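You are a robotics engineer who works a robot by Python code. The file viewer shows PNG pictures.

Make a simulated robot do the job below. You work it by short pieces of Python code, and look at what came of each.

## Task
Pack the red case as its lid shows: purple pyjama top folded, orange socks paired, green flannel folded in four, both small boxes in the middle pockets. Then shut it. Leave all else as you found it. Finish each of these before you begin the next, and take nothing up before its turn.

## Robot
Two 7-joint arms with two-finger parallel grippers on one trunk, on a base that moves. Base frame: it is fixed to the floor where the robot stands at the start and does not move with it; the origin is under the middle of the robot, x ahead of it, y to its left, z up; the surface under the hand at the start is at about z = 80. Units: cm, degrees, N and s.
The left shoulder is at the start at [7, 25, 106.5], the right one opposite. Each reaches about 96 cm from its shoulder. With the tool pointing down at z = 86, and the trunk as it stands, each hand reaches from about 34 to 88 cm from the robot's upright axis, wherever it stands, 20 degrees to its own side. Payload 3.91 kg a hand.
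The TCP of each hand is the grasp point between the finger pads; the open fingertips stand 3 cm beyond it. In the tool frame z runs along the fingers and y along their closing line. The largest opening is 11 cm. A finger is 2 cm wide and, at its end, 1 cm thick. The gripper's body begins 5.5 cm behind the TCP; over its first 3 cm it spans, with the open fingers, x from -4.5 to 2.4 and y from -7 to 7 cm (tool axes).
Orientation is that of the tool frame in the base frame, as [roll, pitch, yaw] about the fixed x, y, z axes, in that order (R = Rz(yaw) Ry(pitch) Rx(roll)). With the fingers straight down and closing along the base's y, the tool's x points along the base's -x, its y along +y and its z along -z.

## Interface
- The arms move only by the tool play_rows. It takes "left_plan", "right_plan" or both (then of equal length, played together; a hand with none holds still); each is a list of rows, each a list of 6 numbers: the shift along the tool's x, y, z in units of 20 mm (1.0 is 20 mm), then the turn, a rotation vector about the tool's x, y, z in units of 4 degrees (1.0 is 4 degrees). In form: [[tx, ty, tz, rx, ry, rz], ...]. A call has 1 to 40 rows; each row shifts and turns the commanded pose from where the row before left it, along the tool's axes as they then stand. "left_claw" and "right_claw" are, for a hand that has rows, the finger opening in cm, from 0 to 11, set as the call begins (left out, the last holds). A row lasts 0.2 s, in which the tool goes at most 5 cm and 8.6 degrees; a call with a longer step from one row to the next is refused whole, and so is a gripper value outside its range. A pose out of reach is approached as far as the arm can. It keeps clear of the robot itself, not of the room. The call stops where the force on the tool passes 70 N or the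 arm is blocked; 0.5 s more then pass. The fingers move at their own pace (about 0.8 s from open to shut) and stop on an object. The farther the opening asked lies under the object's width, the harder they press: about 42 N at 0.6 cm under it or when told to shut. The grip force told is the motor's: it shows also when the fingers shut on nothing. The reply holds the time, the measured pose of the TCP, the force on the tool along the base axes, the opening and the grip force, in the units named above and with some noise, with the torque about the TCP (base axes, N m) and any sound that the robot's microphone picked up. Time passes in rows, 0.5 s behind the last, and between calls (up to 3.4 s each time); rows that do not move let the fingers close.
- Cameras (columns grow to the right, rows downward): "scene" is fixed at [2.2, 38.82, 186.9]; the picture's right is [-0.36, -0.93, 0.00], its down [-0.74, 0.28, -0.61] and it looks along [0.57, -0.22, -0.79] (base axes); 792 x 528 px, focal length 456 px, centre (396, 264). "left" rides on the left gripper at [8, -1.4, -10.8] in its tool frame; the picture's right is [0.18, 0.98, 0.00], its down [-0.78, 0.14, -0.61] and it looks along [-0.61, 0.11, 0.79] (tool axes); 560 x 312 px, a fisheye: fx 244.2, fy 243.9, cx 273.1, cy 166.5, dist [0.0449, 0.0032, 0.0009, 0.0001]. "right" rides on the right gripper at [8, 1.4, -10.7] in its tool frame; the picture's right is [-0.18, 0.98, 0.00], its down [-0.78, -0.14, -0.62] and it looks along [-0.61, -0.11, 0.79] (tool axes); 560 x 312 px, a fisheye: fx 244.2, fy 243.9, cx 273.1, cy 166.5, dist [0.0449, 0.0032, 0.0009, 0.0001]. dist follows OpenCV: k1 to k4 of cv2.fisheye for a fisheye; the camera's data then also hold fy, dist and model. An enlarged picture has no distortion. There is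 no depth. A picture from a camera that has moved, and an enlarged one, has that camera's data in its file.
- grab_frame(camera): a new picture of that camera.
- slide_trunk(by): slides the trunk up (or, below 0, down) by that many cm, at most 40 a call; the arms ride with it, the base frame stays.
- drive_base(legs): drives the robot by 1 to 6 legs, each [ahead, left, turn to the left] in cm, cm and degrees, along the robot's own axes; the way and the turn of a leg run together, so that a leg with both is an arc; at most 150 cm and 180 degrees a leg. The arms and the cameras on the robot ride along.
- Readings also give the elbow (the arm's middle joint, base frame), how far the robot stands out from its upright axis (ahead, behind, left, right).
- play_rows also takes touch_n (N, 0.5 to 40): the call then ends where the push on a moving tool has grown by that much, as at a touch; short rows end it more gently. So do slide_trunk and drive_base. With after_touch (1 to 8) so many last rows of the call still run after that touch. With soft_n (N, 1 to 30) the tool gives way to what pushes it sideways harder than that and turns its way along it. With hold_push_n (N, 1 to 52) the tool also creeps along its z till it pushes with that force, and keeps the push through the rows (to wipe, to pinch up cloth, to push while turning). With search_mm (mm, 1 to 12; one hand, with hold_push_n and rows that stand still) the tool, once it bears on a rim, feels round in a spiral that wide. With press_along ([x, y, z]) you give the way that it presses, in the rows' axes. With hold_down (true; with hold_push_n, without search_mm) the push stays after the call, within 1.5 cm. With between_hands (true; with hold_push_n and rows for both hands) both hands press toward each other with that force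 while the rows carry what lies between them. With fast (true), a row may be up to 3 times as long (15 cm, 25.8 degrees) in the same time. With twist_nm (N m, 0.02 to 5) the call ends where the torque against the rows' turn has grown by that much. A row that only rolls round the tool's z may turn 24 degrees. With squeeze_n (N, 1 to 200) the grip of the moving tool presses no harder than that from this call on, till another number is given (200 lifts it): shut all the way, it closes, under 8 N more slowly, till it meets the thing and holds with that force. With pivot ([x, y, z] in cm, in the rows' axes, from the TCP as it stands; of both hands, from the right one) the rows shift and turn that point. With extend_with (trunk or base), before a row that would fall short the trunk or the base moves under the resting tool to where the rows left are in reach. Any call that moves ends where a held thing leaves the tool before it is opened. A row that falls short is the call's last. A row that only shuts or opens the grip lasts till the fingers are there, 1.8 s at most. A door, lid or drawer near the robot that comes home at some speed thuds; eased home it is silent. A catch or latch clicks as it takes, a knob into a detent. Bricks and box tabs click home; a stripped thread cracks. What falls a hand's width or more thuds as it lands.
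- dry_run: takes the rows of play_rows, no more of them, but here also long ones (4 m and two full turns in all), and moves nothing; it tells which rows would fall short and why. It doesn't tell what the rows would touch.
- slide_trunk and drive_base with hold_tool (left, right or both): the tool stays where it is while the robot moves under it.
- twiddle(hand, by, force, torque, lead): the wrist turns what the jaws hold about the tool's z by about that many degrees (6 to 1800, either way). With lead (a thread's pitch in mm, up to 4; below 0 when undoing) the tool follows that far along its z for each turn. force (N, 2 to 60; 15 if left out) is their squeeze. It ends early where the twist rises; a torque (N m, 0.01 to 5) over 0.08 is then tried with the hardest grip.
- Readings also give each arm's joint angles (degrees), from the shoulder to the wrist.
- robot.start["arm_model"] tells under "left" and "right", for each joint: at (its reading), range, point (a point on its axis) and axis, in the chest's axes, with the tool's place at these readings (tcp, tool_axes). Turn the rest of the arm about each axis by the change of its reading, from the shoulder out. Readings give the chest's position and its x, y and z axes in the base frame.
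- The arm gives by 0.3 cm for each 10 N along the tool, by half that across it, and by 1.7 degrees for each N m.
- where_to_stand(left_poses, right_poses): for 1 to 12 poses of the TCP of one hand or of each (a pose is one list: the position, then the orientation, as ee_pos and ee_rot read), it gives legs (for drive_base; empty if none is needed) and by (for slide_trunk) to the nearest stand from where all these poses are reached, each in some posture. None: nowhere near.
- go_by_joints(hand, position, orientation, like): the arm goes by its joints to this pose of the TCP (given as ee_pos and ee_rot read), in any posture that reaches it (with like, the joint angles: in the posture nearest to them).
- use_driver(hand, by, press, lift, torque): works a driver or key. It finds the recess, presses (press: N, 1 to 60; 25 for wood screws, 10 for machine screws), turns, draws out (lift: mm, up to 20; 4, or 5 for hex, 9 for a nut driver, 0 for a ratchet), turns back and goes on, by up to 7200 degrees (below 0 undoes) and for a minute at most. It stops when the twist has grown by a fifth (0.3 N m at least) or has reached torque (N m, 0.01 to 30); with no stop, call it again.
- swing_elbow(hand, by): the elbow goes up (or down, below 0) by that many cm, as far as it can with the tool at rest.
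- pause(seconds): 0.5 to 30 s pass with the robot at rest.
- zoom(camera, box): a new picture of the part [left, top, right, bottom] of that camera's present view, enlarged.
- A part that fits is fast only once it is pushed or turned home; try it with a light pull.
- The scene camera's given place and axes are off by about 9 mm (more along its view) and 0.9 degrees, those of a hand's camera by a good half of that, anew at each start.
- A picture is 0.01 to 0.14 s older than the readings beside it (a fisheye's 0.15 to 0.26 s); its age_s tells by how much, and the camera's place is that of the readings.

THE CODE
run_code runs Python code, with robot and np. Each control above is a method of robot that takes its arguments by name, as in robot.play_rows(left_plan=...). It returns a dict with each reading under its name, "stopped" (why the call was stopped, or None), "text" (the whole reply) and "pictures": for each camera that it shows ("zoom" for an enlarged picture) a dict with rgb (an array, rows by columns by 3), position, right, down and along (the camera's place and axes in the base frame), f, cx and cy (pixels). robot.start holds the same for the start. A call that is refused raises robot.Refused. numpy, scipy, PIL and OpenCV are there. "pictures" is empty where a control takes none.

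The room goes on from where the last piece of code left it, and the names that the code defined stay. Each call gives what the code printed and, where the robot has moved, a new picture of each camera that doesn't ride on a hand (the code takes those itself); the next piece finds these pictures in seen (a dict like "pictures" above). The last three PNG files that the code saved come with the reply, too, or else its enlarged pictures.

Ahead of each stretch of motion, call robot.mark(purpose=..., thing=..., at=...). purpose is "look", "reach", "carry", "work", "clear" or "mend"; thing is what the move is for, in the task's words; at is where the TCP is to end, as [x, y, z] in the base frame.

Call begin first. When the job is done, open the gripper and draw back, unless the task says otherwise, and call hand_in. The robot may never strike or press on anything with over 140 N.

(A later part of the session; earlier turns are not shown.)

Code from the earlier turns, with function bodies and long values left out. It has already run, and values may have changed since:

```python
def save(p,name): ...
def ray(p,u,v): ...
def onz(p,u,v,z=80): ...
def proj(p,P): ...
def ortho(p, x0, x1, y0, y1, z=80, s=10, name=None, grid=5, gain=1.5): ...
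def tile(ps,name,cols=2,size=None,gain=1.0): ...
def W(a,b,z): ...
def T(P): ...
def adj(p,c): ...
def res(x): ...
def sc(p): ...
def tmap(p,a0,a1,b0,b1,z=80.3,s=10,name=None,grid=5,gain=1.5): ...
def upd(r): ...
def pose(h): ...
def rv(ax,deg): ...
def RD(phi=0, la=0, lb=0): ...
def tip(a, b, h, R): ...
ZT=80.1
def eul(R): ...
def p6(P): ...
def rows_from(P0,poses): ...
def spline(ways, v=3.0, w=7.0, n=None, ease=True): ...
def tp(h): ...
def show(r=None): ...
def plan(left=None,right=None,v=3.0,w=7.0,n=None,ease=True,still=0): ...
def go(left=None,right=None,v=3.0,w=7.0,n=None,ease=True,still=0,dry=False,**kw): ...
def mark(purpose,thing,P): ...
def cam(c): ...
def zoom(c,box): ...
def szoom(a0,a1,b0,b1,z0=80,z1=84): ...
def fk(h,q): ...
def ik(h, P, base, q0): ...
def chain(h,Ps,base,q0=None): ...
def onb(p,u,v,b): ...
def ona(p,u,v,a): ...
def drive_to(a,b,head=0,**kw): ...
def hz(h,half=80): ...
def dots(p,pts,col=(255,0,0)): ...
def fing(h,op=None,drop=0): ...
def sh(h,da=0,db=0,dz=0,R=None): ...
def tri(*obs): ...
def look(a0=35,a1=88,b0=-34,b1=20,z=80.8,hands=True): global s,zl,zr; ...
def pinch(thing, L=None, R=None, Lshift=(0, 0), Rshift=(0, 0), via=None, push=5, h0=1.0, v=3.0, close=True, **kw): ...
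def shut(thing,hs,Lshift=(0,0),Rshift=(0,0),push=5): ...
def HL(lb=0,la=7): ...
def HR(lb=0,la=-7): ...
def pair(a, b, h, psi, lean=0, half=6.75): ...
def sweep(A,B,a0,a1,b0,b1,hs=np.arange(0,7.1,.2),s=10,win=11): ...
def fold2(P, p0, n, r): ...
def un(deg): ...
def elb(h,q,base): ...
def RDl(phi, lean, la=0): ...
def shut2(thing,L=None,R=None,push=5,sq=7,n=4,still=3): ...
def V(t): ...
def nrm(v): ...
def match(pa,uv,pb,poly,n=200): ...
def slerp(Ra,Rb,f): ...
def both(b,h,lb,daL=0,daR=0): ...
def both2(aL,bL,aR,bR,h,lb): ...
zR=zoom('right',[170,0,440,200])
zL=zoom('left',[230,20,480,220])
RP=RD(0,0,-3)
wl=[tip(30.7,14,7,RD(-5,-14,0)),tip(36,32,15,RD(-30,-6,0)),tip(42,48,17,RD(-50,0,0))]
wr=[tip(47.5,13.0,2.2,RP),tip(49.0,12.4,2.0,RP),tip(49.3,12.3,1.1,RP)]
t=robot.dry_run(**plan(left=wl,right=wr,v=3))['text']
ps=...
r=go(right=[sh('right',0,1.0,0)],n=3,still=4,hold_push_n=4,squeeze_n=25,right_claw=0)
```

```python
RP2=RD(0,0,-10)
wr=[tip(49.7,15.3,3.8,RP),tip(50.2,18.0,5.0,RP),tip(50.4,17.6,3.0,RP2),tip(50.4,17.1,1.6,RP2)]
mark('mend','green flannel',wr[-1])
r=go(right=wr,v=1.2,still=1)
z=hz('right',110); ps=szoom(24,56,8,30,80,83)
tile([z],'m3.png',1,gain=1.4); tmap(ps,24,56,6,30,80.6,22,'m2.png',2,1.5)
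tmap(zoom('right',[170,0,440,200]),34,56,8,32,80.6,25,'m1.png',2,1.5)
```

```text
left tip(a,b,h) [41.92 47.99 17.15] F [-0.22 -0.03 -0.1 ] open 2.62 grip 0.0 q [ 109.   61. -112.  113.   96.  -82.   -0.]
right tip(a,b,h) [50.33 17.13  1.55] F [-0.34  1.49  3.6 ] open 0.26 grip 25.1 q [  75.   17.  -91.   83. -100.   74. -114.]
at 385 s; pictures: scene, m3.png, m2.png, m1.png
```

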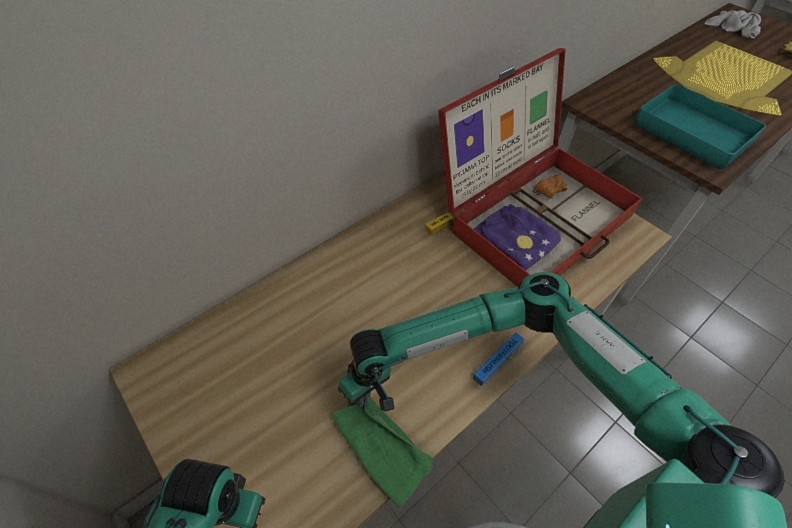

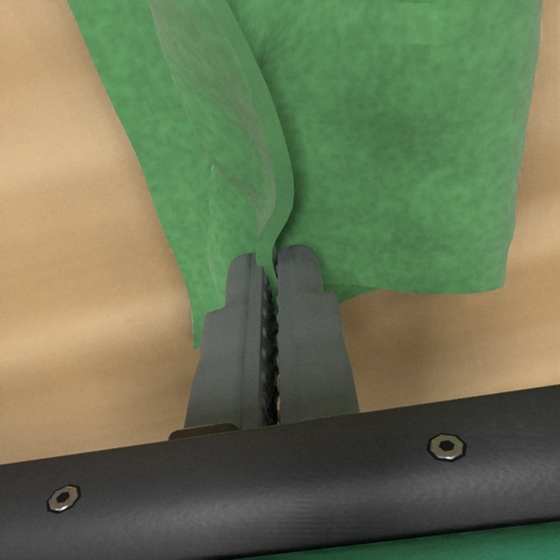

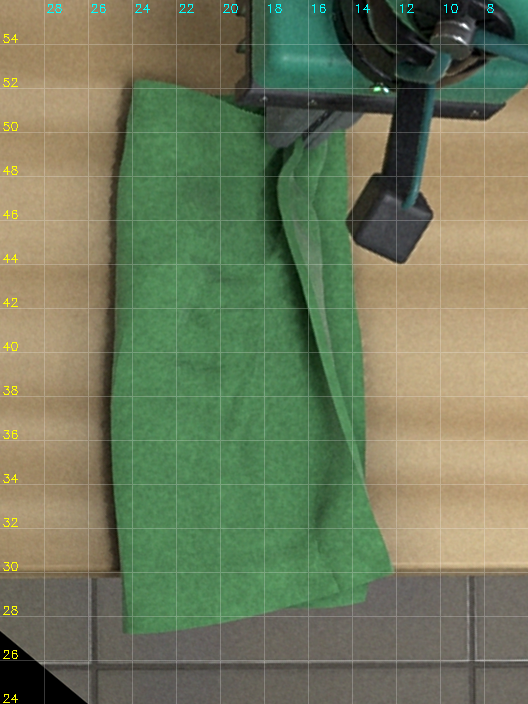

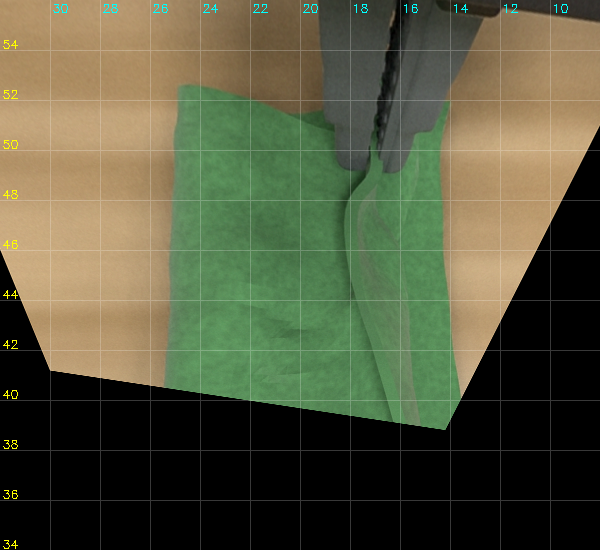

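```python
RLp=RD(0,-10,0)
wl=[tip(35,28,13,RD(-20,-6,0)),tip(31.8,16,8,RLp),tip(31.7,13.8,4.2,RLp)]
wr=[tip(50.1,17.3,2.5,RP2),tip(49.7,17.5,4.0,RP2),tip(49.4,17.6,5.0,RP2)]
t=robot.dry_run(**plan(left=wl,right=wr,v=3))['text']; print(t[:300])
if 'every row' in t:
    mark('mend','green flannel',wl[-1])
    r=go(left=wl,right=wr,v=3,left_claw=3.6,still=1)
    zl=hz('left',100); zr=zoom('right',[190,0,370,150])
    tile([dots(zl,fing('left',drop=3.7)),zr],'m3.png',2,gain=1.5)
    tmap(zl,24,44,6,28,80.6,28,'m1.png',2,1.5)
```

```text
every row is in reach
left tip(a,b,h) [31.63 13.9   3.85] F [-0.09  0.35  0.3 ] open 3.63 grip 0.1 q [  92.   13. -112.  118.   71.  -73.  110.]
right tip(a,b,h) [49.4  17.6   4.93] F [-0.44  0.25  0.3 ] open 0.26 grip 24.9 q [  78.   18.  -90.   86.  -98.   76. -112.]
at 389 s; pictures: scene, m3.png, m1.png
```

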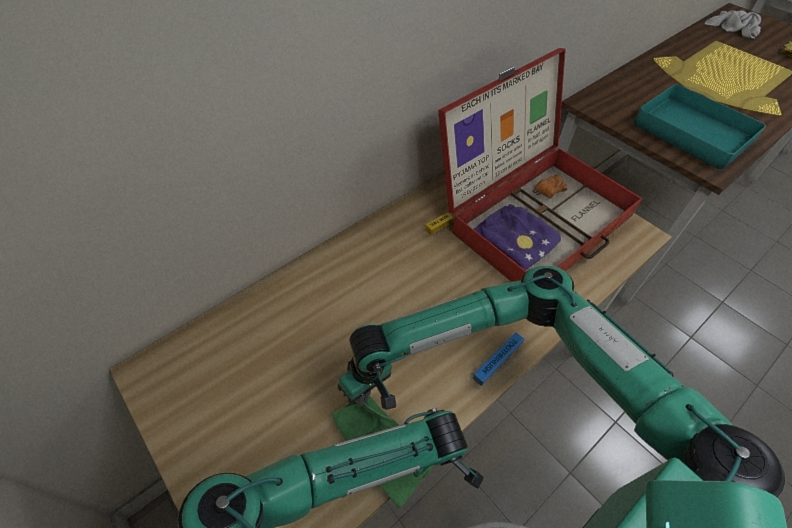

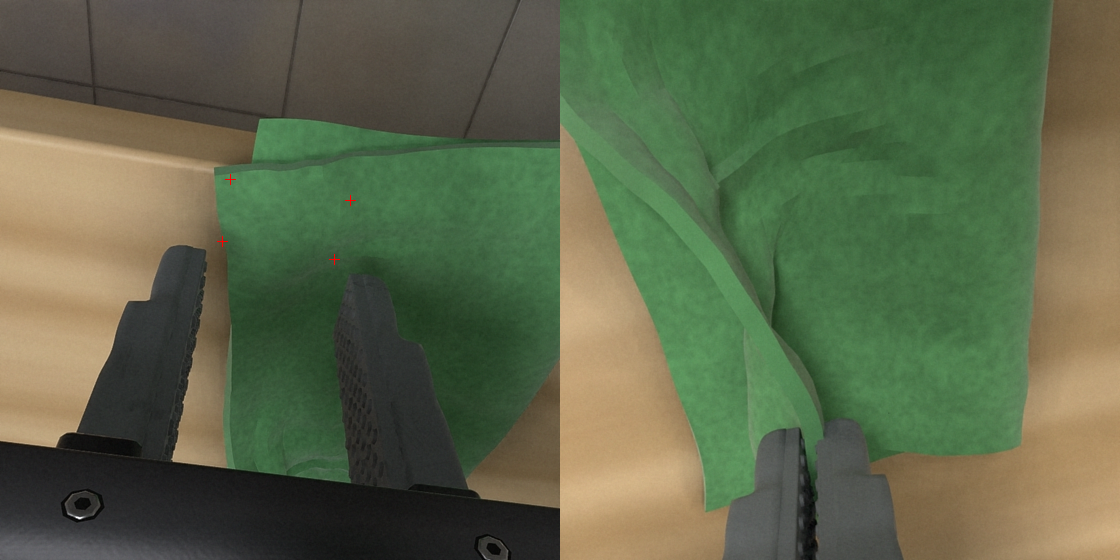

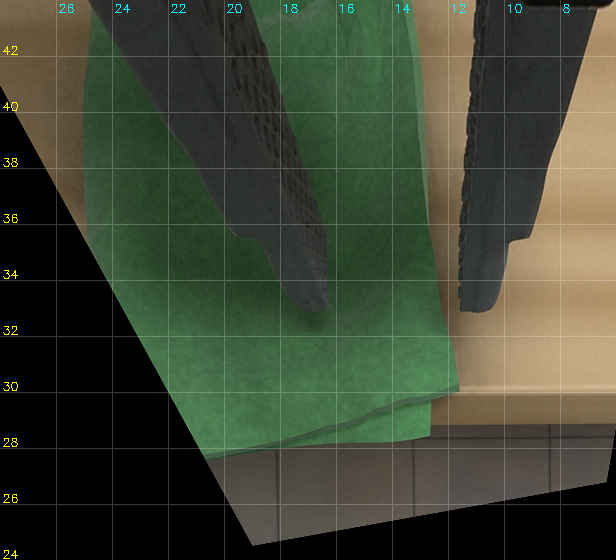

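```python
RLq=RD(0,-10,-9)
mark('mend','green flannel',tip(32.1,12.8,0.3,RLq))
r=go(left=[tip(32.1,12.8,1.0,RLq)],v=1.5,left_claw=3.0)
r=upd(robot.play_rows(left_plan=[[0.]*6]*5,hold_push_n=3.5)); show(r)
tile([hz('left',80)],'m3.png',1,gain=1.5)
```

```text
left tip(a,b,h) [32.07 12.82  1.  ] F [-0.06  0.13  0.2 ] open 3.01 grip 0.0 q [  90.    6. -115.  111.   74.  -79.  111.]
right tip(a,b,h) [49.42 17.58  4.94] F [-0.19  0.38  0.4 ] open 0.26 grip 25.6 q [  78.   18.  -90.   86.  -98.   76. -112.]
left tip(a,b,h) [32.15 12.86  0.56] F [-0.35 -0.41  1.8 ] open 3.01 grip 0.1 q [  90.    6. -115.  111.   73.  -78.  110.]
right tip(a,b,h) [49.41 17.57  4.94] F [-0.57  0.51  0.3 ] open 0.26 grip 25.4 q [  78.   18.  -90.   86.  -98.   76. -112.]
at 392 s; pictures: scene, m3.png
```

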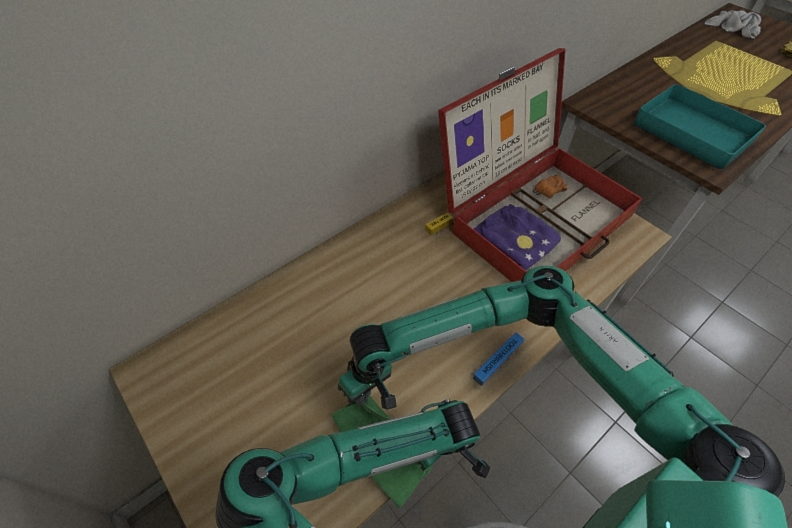

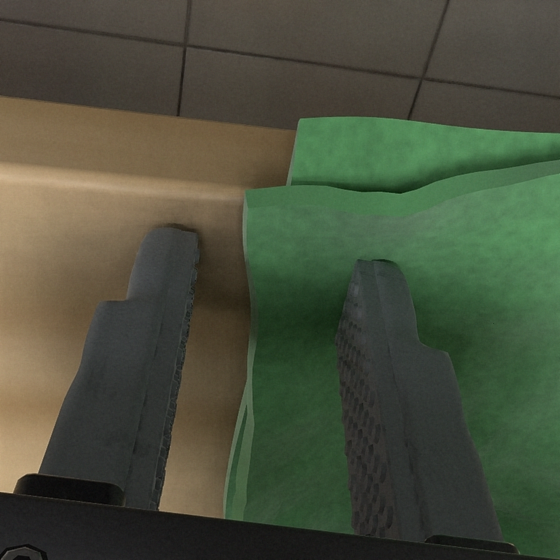

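```python
mark('mend','green flannel',sh('left',0,1.2,0))
r=go(left=[sh('left',0,1.2,0)],n=3,still=4,hold_push_n=3.5,squeeze_n=25,left_claw=0)
tile([hz('left',80)],'m3.png',1,gain=1.5)
```

```text
left tip(a,b,h) [32.19 14.13  0.65] F [-0.32  0.    3.9 ] open 0.29 grip 25.7 q [  90.    7. -115.  112.   73.  -78.  110.]
right tip(a,b,h) [49.39 17.59  4.95] F [-0.41  0.35  0.5 ] open 0.26 grip 24.7 q [  78.   18.  -90.   86.  -98.   76. -112.]
at 394 s; pictures: scene, m3.png
```

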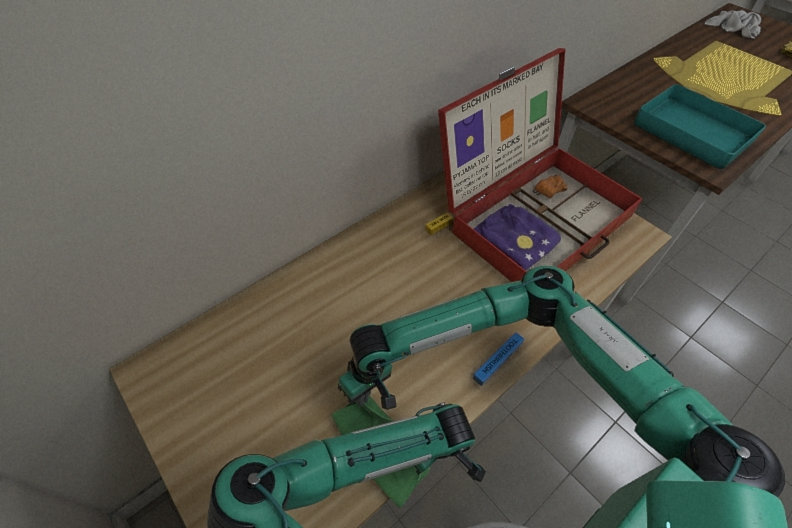

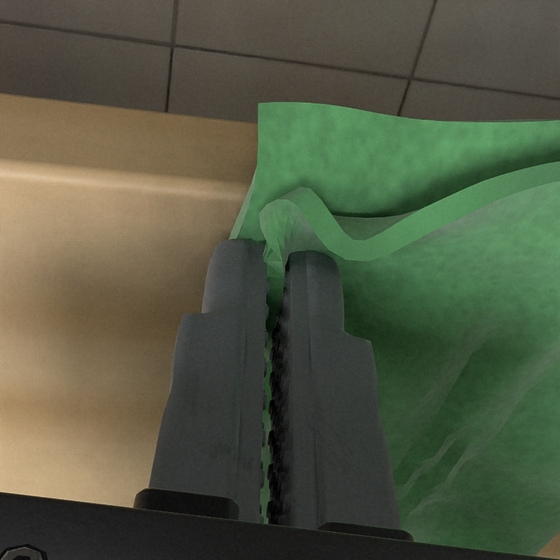

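```python
def both3(aL,bL,hL,aR,bR,hR,lb): return tip(aL,bL,hL,RD(0,-10,lb)),tip(aR,bR,hR,RD(0,0,lb))
ws=[both3(31.6,16.5,5.0,49.5,18.6,6.8,-7),both3(30.6,22.5,9.4,49.7,23.8,10.3,-2),both3(30.1,30.5,9.0,49.6,31.5,9.2,5)]
t=robot.dry_run(**plan(left=[w[0] for w in ws],right=[w[1] for w in ws],v=1.8))['text']; print(t[:400])
if 'every row' in t:
    mark('mend','green flannel',ws[-1][1])
    r=go(left=[w[0] for w in ws],right=[w[1] for w in ws],v=1.8,still=1)
    pR=cam('right'); pL=cam('left'); ps=szoom(24,56,10,34,80,90)
    tile([hz('right',130),hz('left',130),ps],'m3.png',3,gain=1.3)
    tmap(pR,22,56,8,40,80.5,20,'m1.png',2,1.3)
    tmap(pL,22,56,8,40,80.5,20,'m2.png',2,1.3)
```

```text
every row is in reach
left tip(a,b,h) [30.18 30.64  8.81] F [ 4.3   0.24 -0.2 ] open 0.29 grip 25.5 q [  98.   46. -115.  138.   68.  -69.   96.]
right tip(a,b,h) [49.47 31.68  9.12] F [-4.93  0.08  0.1 ] open 0.26 grip 25.8 q [  84.  -10.  -93.   60.  -96.   90. -110.]
at 397 s; pictures: scene, m1.png, m2.png
```

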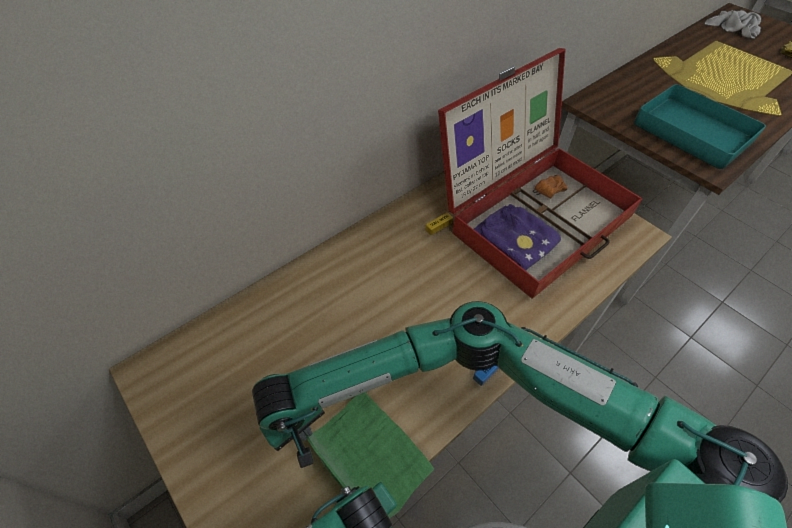

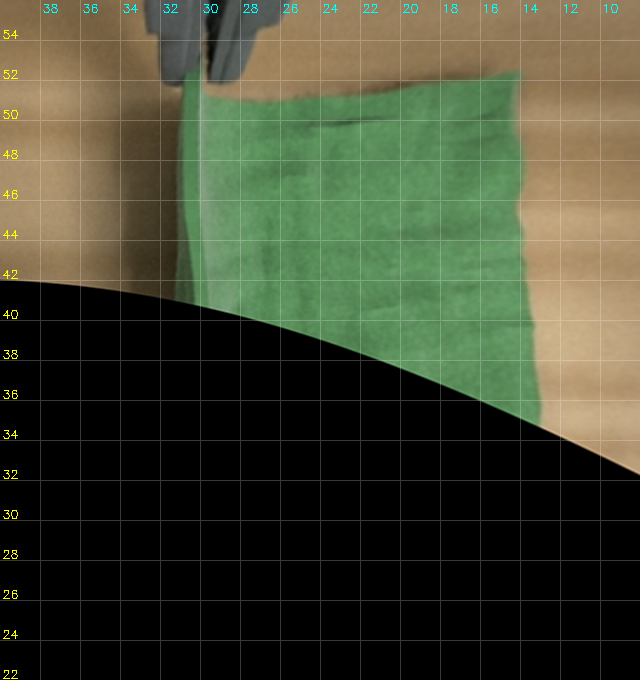

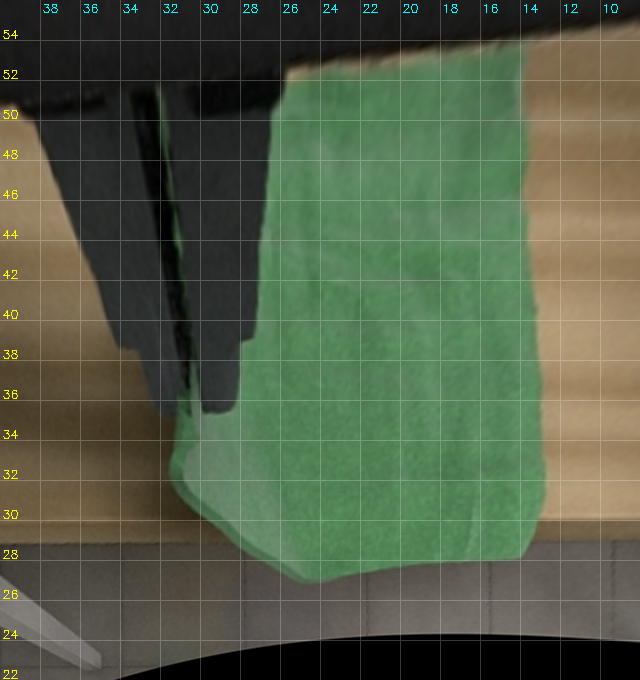

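```python
zr=hz('right',50); zl=hz('left',50)
def ruler(h):
    p,R=pose(h); return [p+R@np.array([1,0,3-d]) for d in (0,1,2,3)]
tile([dots(zr,ruler('right')),dots(zl,ruler('left'))],'m3.png',2,gain=1.8)
ps=szoom(26,54,10,34,80,90); tile([ps],'m2.png',1,gain=1.5)
```

```text
at 397 s; pictures: m3.png, m2.png
```

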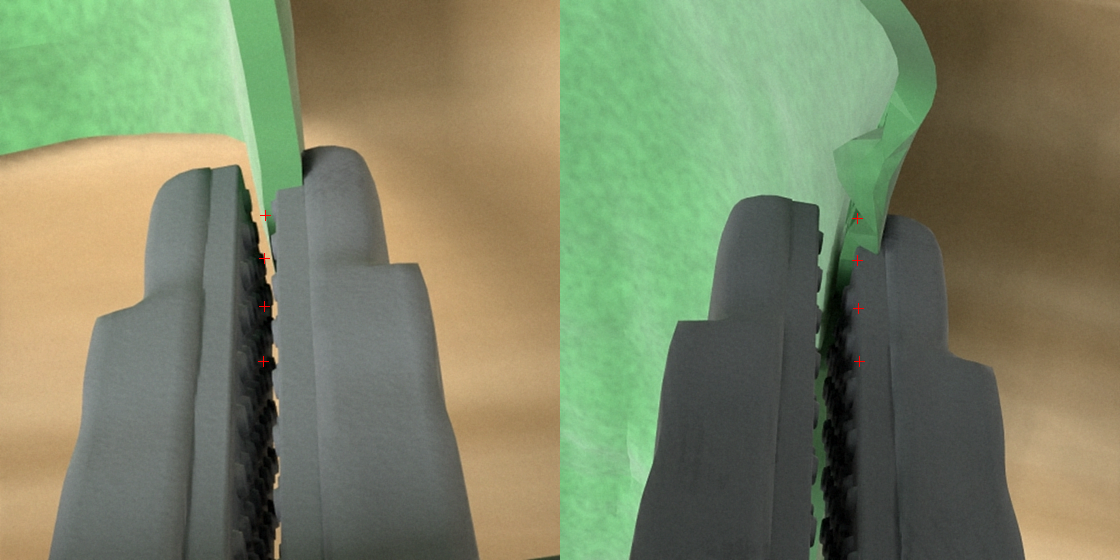

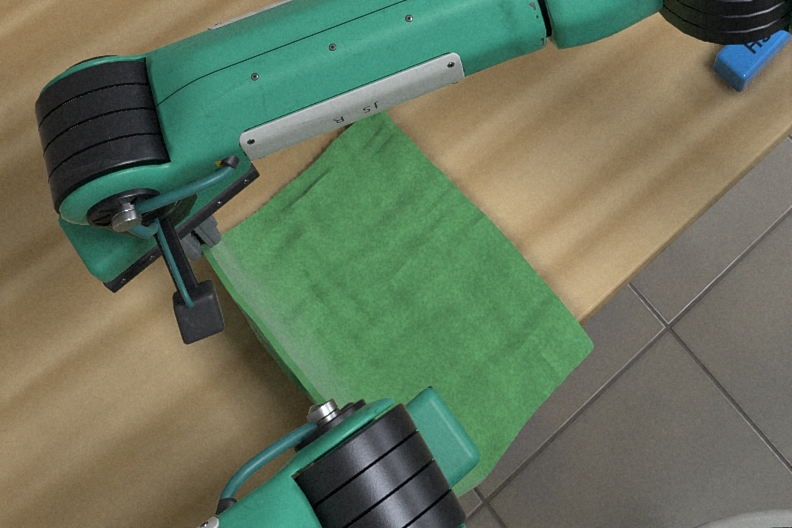

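```python
ws=[both3(30.7,25.5,10.3,49.4,26.6,10.6,0),both3(30.8,19.5,8.9,49.5,20.5,9.2,-4),both3(30.9,15.6,5.0,49.6,16.5,5.2,-7),both3(30.9,14.8,1.7,49.6,15.7,1.9,-8)]
t=robot.dry_run(**plan(left=[w[0] for w in ws],right=[w[1] for w in ws],v=1.8))['text']; print(t[:400])
if 'every row' in t:
    mark('work','green flannel',ws[-1][1])
    r=go(left=[w[0] for w in ws],right=[w[1] for w in ws],v=1.7,still=1)
    pR=cam('right'); pL=cam('left')
    tile([hz('right',120),hz('left',120)],'m3.png',2,gain=1.4)
    tmap(zoom('right',[170,0,440,200]),34,56,8,32,80.6,25,'m1.png',2,1.5)
    tmap(zoom('left',[200,20,480,220]),24,46,8,32,80.6,25,'m2.png',2,1.5)
```

```text
every row is in reach
left tip(a,b,h) [30.8  14.68  1.71] F [-0.25  0.19  0.3 ] open 0.29 grip 25.7 q [  91.    8. -115.  116.   73.  -78.  112.]
right tip(a,b,h) [49.79 15.44  1.84] F [-0.25  0.19  0.7 ] open 0.26 grip 25.5 q [  76.   19.  -92.   85. -100.   75. -113.]
at 402 s; pictures: scene, m3.png, m1.png, m2.png
```

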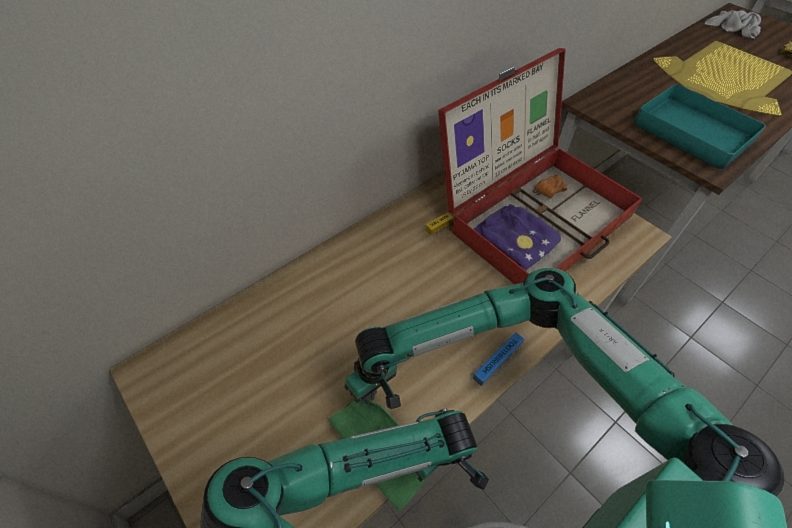

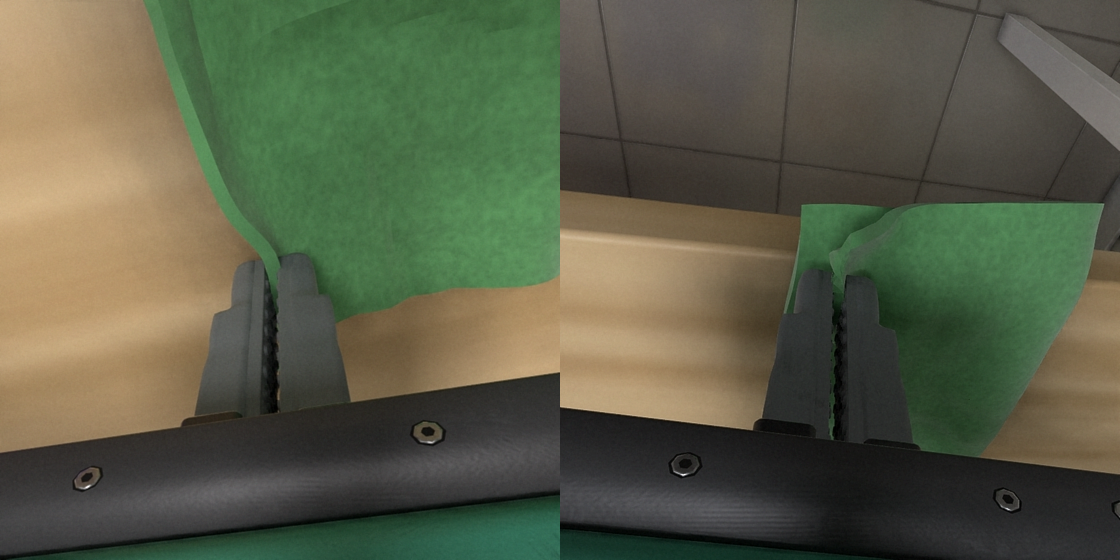

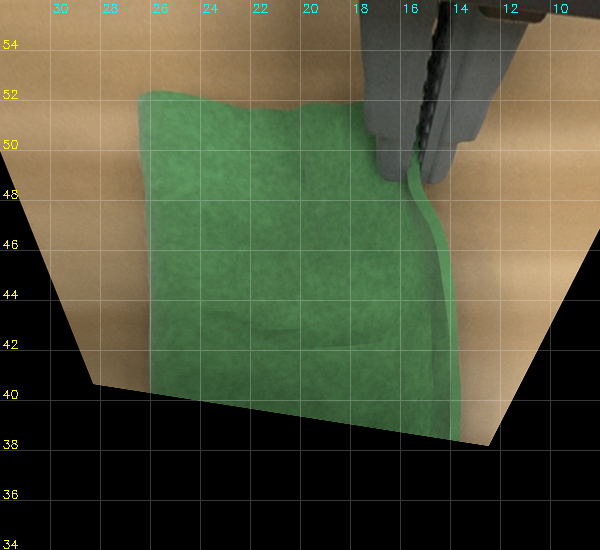

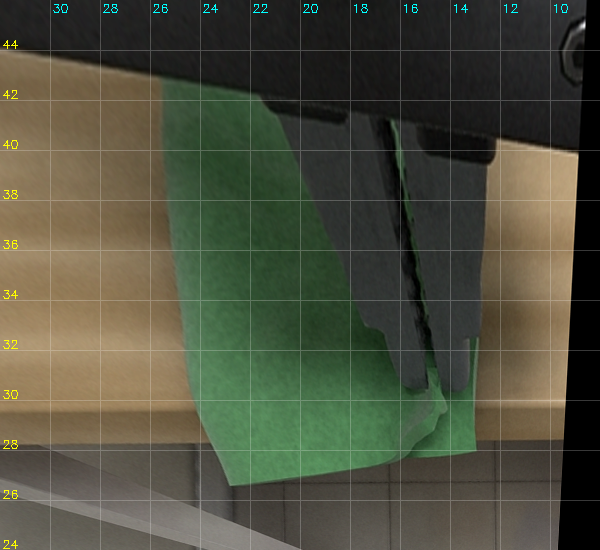

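```python
mark('clear','green flannel',sh('right',0,-1.2,0.5))
r=go(left=[sh('left',0,-1.2,0.3)],right=[sh('right',0,-1.2,0.3)],n=5,left_claw=3.6,right_claw=3.6,squeeze_n=200,still=1)
tile([hz('right',120),hz('left',120)],'m3.png',2,gain=1.4)
```

```text
left tip(a,b,h) [30.74 13.46  1.99] F [-0.32  0.32 -0.1 ] open 3.59 grip 0.1 q [  91.    7. -114.  114.   74.  -79.  112.]
right tip(a,b,h) [49.79 14.3   2.17] F [-0.57  0.51  0.1 ] open 3.56 grip 0.1 q [  76.   20.  -92.   86.  -99.   75. -114.]
at 403 s; pictures: scene, m3.png
```

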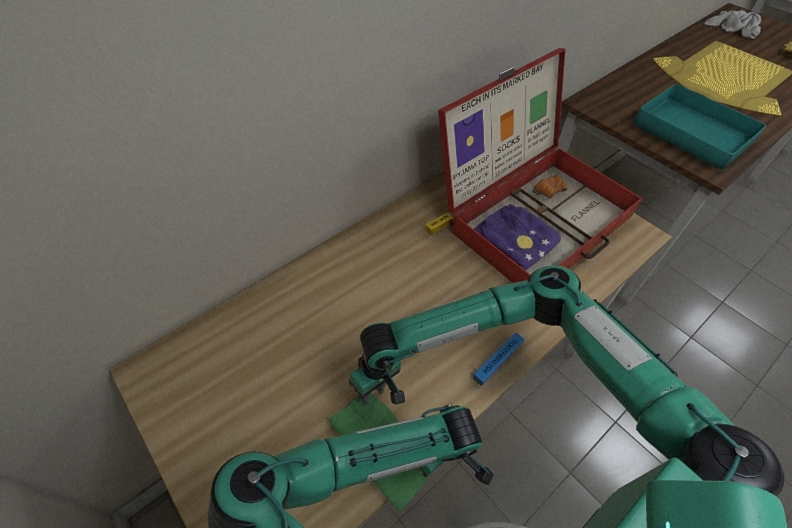

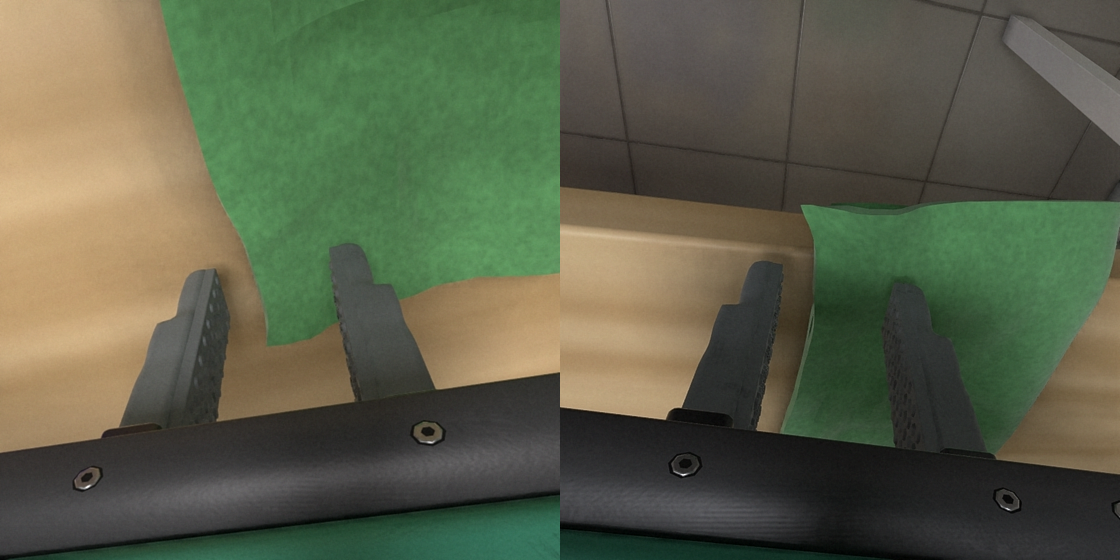

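```python
wl=[tip(30.7,15,8,RD(-5,-10,0)),tip(36,33,15,RD(-30,-6,0)),tip(42,48,17,RD(-50,0,0)),tip(42,48,17,RD(-50,0,0))]
for th in (60,55,50,45,40):
    RO=RD(-90,-th,0)
    wr=[tip(48,13,9,RD(-15,0,-5)),tip(36,14,12,RD(-55,-th*0.4,0)),tip(25,18.8,4,RO),tip(28.8,19,-1.2,RO)]
    pl=plan(right=wr,v=3); print(th,len(pl['right_plan']),robot.dry_run(**pl)['text'][:330])
```

```text
60 22 right hand would fall short: row 7, 8, 9, 10, 11, 12, 13, 14, 15, 16, 17, 18, 19 (row 7: the arm would meet the other arm; short by 2.0 cm and 6.0 degrees; another posture of the arm reaches the last pose; with extend_with the robot looks for a place from which the rows are in reach)
55 21 right hand would fall short: row 6, 7, 8, 9, 10, 11, 12, 13, 14, 15, 16, 17, 18 (row 6: the arm would meet the other arm; short by 0.4 cm and 1.0 degrees; another posture of the arm reaches the last pose; with extend_with the robot looks for a place from which the rows are in reach)
50 21 right hand would fall short: row 7, 8, 9, 10, 11, 12, 13, 14, 15, 16, 17, 18 (row 7: the arm would meet the other arm; short by 2.1 cm and 6.0 degrees; another posture of the arm reaches the last pose; with extend_with the robot looks for a place from which the rows are in reach)
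45 20 right hand would fall short: row 6, 7, 8, 9, 10, 11, 12, 13, 14, 15, 16, 17 (row 6: the arm would meet the other arm; short by 0.4 cm and 1.0 degrees; another posture of the arm reaches the last pose; with extend_with the robot looks for a place from which the rows are in reach)
40 20 right hand would fall short: row 7, 8, 9, 10, 11, 12, 13, 14, 15, 16, 17 (row 7: the arm would meet the other arm; short by 2.2 cm and 6.0 degrees; another posture of the arm reaches the last pose; with extend_with the robot looks for a place from which the rows are in reach)
at 403 s; pictures: scene
```

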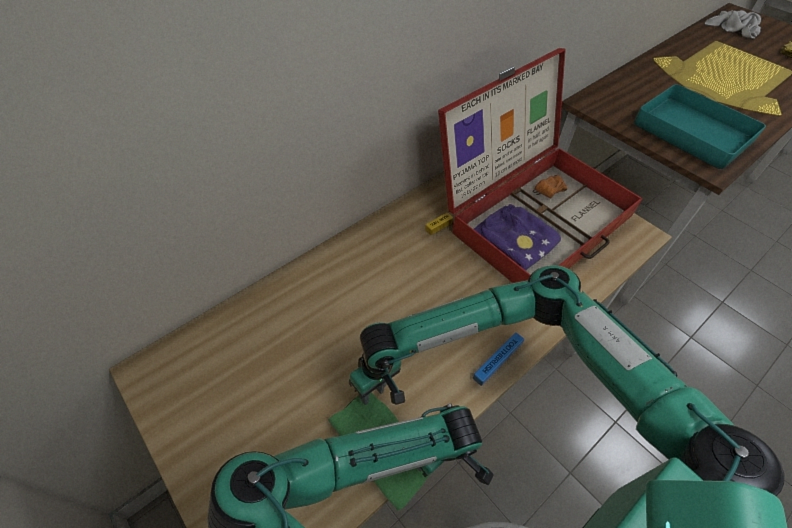

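```python
wl=[tip(32,22,10,RD(-10,-10,0)),tip(40,44,16,RD(-40,-3,0)),tip(42,50,17,RD(-50,0,0)),tip(42,50,17,RD(-50,0,0))]
for th in (60,55,50,45,40):
    RO=RD(-90,-th,0)
    wr=[tip(48,13,9,RD(-15,0,-5)),tip(36,14,12,RD(-55,-th*0.4,0)),tip(25,18.8,4,RO),tip(28.8,19,-1.2,RO)]
    pl=plan(left=wl,right=wr,v=3); print(th,len(pl['right_plan']),robot.dry_run(**pl)['text'][:380])
```

```text
60 25 right hand would fall short: row 21, 22 (row 21: the arm would meet the robot's body; short by 1.9 cm and 6.0 degrees; another posture of the arm reaches the last pose; with extend_with the robot looks for a place from which the rows are in reach)
55 25 right hand would fall short: row 21, 22 (row 21: the arm would meet the robot's body; short by 0.8 cm and 2.0 degrees; another posture of the arm reaches the last pose; with extend_with the robot looks for a place from which the rows are in reach)
50 24 right hand would fall short: row 21 (row 21: the arm would meet the robot's body; short by 0.7 cm and 2.0 degrees; another posture of the arm reaches the last pose; with extend_with the robot looks for a place from which the rows are in reach)
45 24 every row is in reach
40 24 every row is in reach
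at 403 s; pictures: scene
```

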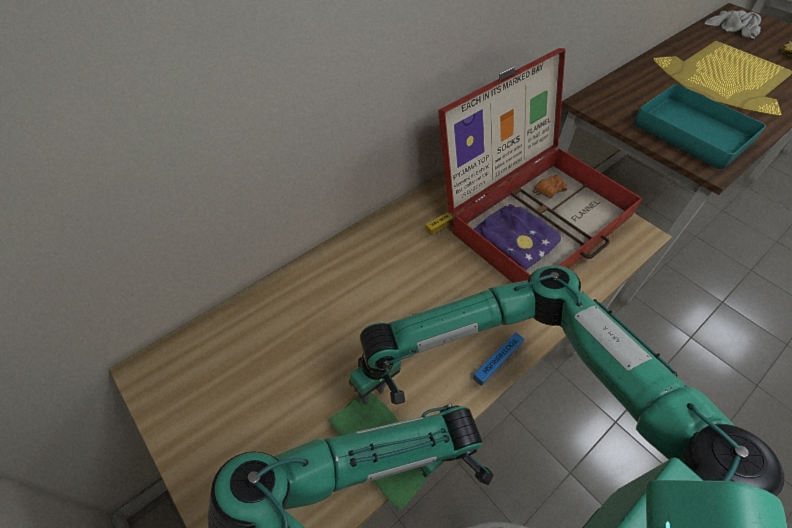

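```python
RO=RD(-90,-45,0)
wl=[tip(32,22,10,RD(-10,-10,0)),tip(40,42,16,RD(-40,-3,0)),tip(42,48,17,RD(-50,0,0))]
wr=[tip(47,14,8,RD(-15,-2,-5)),tip(35,17,10,RD(-58,-24,0)),tip(27.6,19,3.0,RO)]
t=robot.dry_run(**plan(left=wl,right=wr,v=3))['text']; print(t[:300])
if 'every row' in t:
    mark('reach','green flannel',wr[-1])
    r=go(left=wl,right=wr,v=3,right_claw=5.6,still=1)
    zr=hz('right',120); ps=szoom(24,56,8,30,79,83)
    tile([zr,cam('right')],'m3.png',2,gain=1.4); tmap(ps,22,56,8,32,80.6,22,'m2.png',2,1.5)
```

```text
every row is in reach
left tip(a,b,h) [41.95 48.03 17.11] F [-0.35 -0.09  0.2 ] open 3.59 grip 0.1 q [ 111.   61. -114.  113.   97.  -81.   -0.]
right tip(a,b,h) [27.64 18.96  2.87] F [-0.47  0.16  0.1 ] open 5.57 grip 0.0 q [  78.    0. -119.  127. -151.  107.   43.]
at 409 s; pictures: scene, m3.png, m2.png
```

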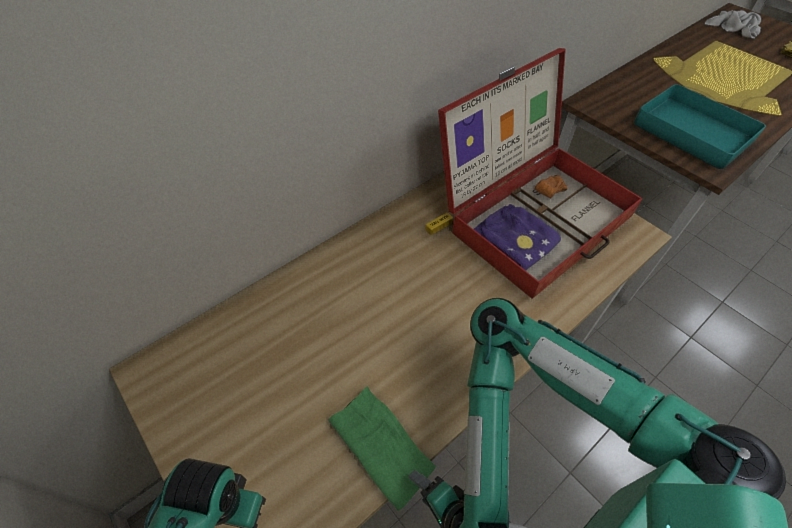

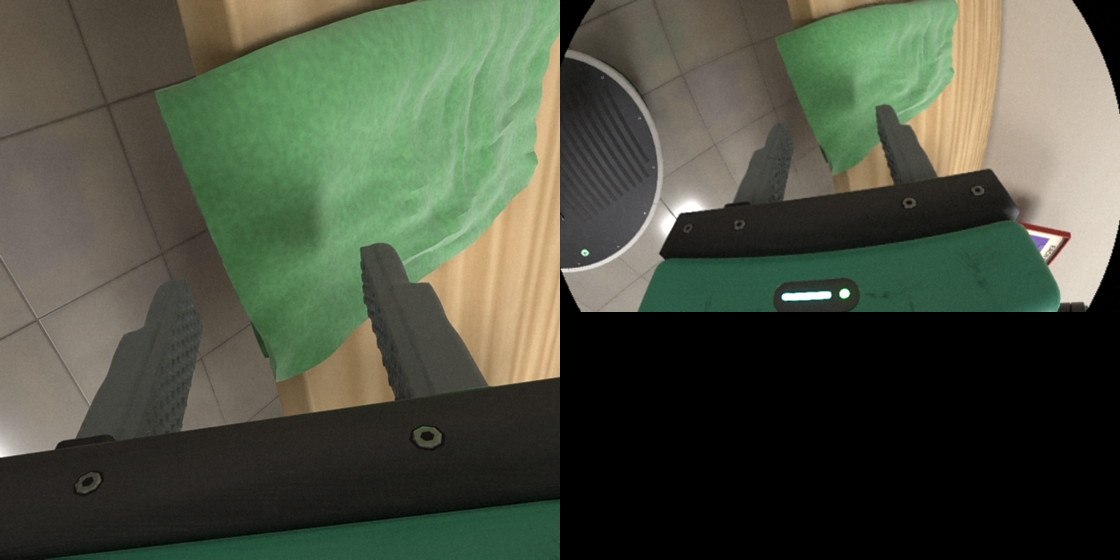

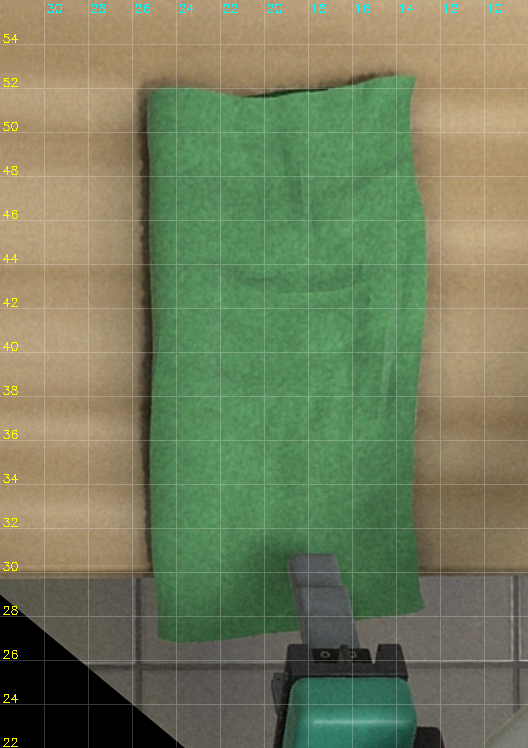

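```python
for (a,b),uv in [((26.9,24.8),(157,92)),((28.3,12.75),(277,381))]:
    print(tri((ps,*proj(ps,W(a,b,80.6))),(zr,*uv)))
print('table edge top', T(onz(zr,209,60,ZT)), T(onz(zr,301,410,ZT)))
p,R=pose('right'); 
for y in(-1,1): print('finger',T(p+R@np.array([0,y*2.8,3]))-[0,0,ZT])
```

```text
[26.92 25.18  0.32  0.4 ]
[28.69 12.84 -0.13  0.39]
table edge top [29.17 25.94 80.1 ] [29.97 10.46 80.1 ]
finger [25.66 18.95  0.88]
finger [29.61 18.96  4.85]
at 409 s; pictures: none, as the robot has not moved
```

```python
wr=[tip(27.8,18.9,0.8,RO),tip(28.5,18.9,-0.55,RO),tip(30.5,18.9,-0.55,RO)]
t=robot.dry_run(**plan(right=wr,v=1.5))['text']; print(t[:300])
if 'every row' in t:
    mark('reach','green flannel',tip(31.2,18.9,2.3,RO))
    r=go(right=wr,v=1.3,right_claw=6.2)
    z1=hz('right',100); tile([z1],'m3.png',1,gain=1.4)
```

```text
every row is in reach
left tip(a,b,h) [41.93 48.02 17.09] F [-0.28  0.1   0.  ] open 3.59 grip 0.1 q [ 111.   61. -114.  113.   97.  -81.   -0.]
right tip(a,b,h) [30.48 18.9  -0.5 ] F [-0.35  0.85  0.2 ] open 6.16 grip 0.0 q [  82.   -2. -126.  122. -150.   98.   47.]
at 410 s; pictures: scene, m3.png
```

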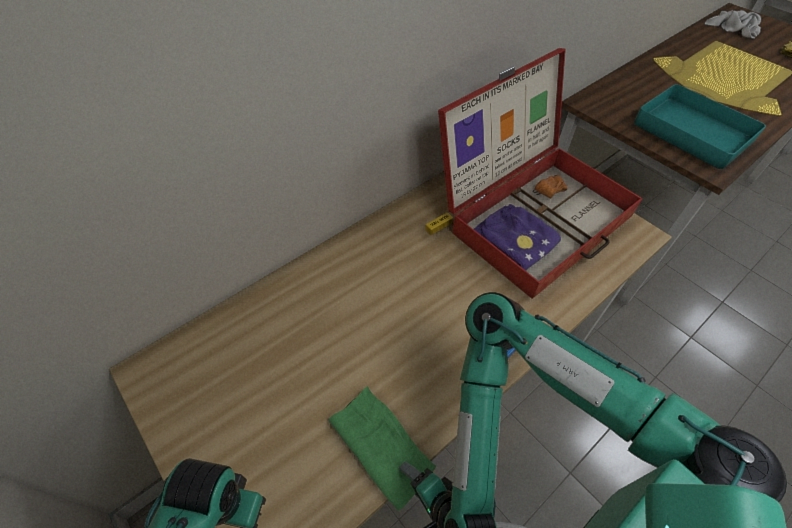

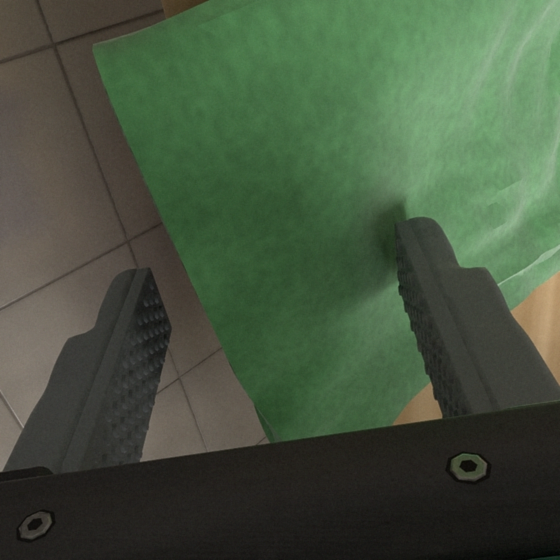

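```python
wr=[tip(31.3,18.9,0.7,RO),tip(31.7,18.9,2.5,RO)]
r=go(right=wr,v=1.0)
z1=hz('right',100)
mark('work','green flannel',tip(30.6,18.9,1.6,RO))
r=go(right=[tip(30.6,18.9,1.6,RO)],n=5,still=3,right_claw=0,squeeze_n=32)
z2=hz('right',70); tile([z1,z2],'m3.png',2,gain=1.5)
```

```text
left tip(a,b,h) [41.93 48.01 17.09] F [-0.19  0.06  0.  ] open 3.59 grip 0.1 q [ 111.   61. -114.  113.   97.  -81.   -0.]
right tip(a,b,h) [31.7  18.91  2.45] F [-0.76  0.57  0.1 ] open 6.16 grip 0.1 q [  86.    0. -123.  124. -147.   97.   45.]
left tip(a,b,h) [41.93 48.01 17.08] F [-0.19  0.06  0.1 ] open 3.59 grip 0.1 q [ 111.   61. -114.  113.   97.  -81.   -0.]
right tip(a,b,h) [30.63 18.93  1.64] F [-0.38  0.44  0.5 ] open 0.48 grip 32.4 q [  84.   -1. -124.  124. -148.   99.   46.]
at 414 s; pictures: scene, m3.png
```

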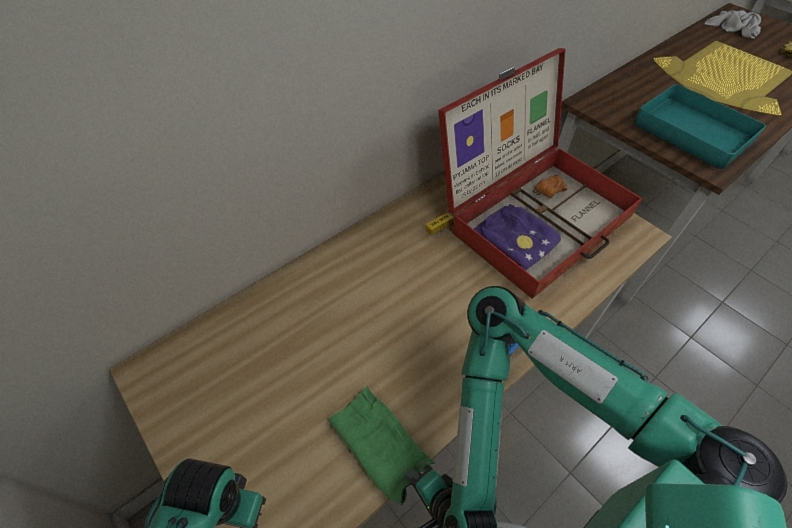

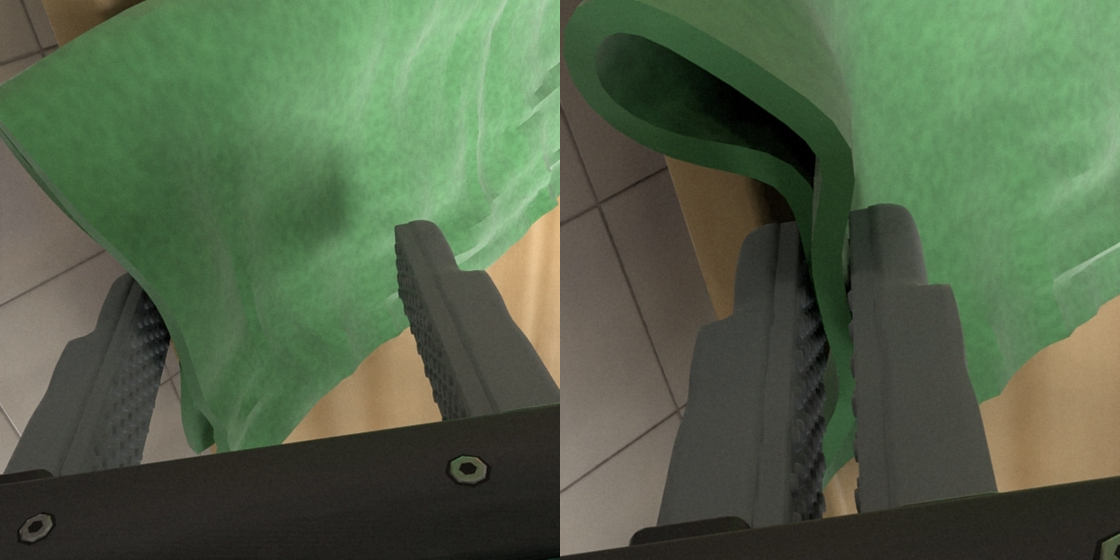

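```python
z=hz('right',36); ps=szoom(24,34,11,27,79,85)
tile([dots(z,ruler('right')),ps],'m3.png',2,gain=2.2)
```

```text
at 414 s; pictures: m3.png
```

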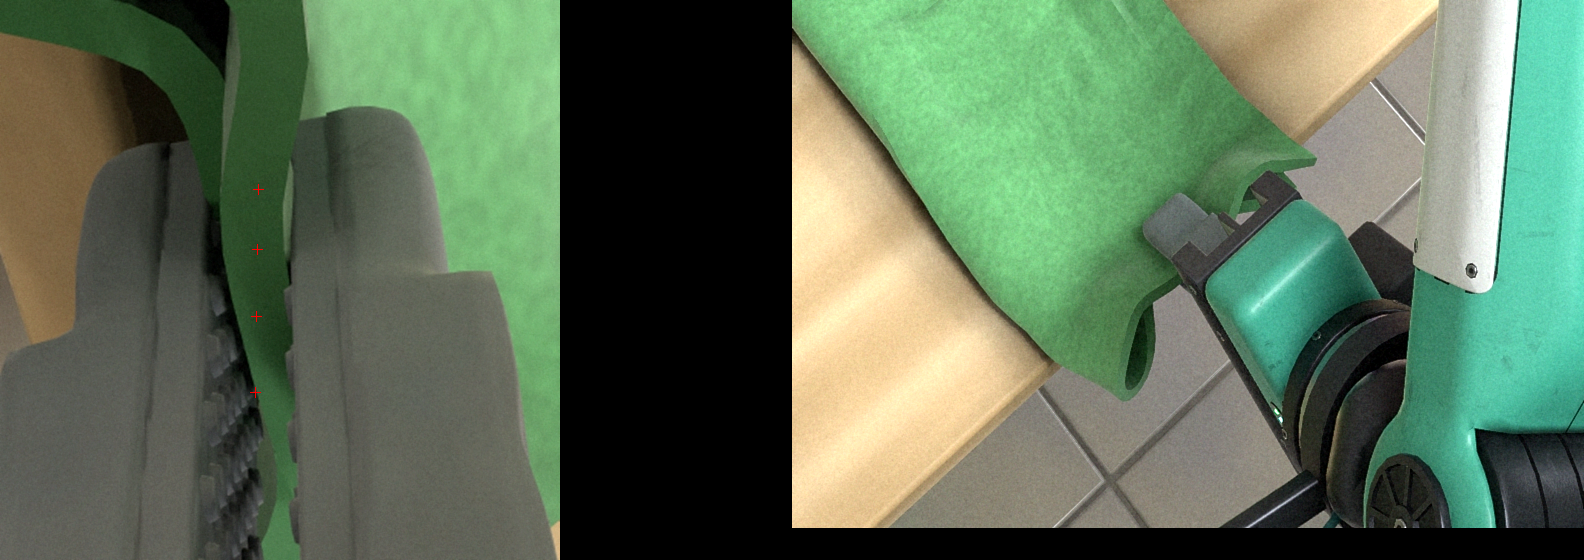

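```python
def RQ(la): return RD(-90,la,0)
wr=[tip(27,18.9,4.0,RQ(-32)),tip(20.0,18.8,6.2,RQ(-12))]
t=robot.dry_run(**plan(right=wr,v=1.5))['text']; print(t[:300])
if 'every row' in t:
    mark('work','green flannel',wr[-1])
    r=go(right=wr,v=1.4,w=4,still=1)
    zr=hz('right',130); ps=szoom(16,46,8,30,79,86)
    tile([zr,ps],'m3.png',2,gain=1.5); tmap(ps,18,46,8,32,80.6,24,'m2.png',2,1.5)
```

```text
every row is in reach
left tip(a,b,h) [41.94 48.03 17.08] F [-0.35  0.22  0.  ] open 3.59 grip 0.1 q [ 111.   61. -114.  113.   97.  -81.   -0.]
right tip(a,b,h) [19.95 18.76  6.14] F [-0.38  0.44  0.  ] open 0.48 grip 31.6 q [  84.    6. -105.  131. -115.   90.   38.]
at 417 s; pictures: scene, m3.png, m2.png
```

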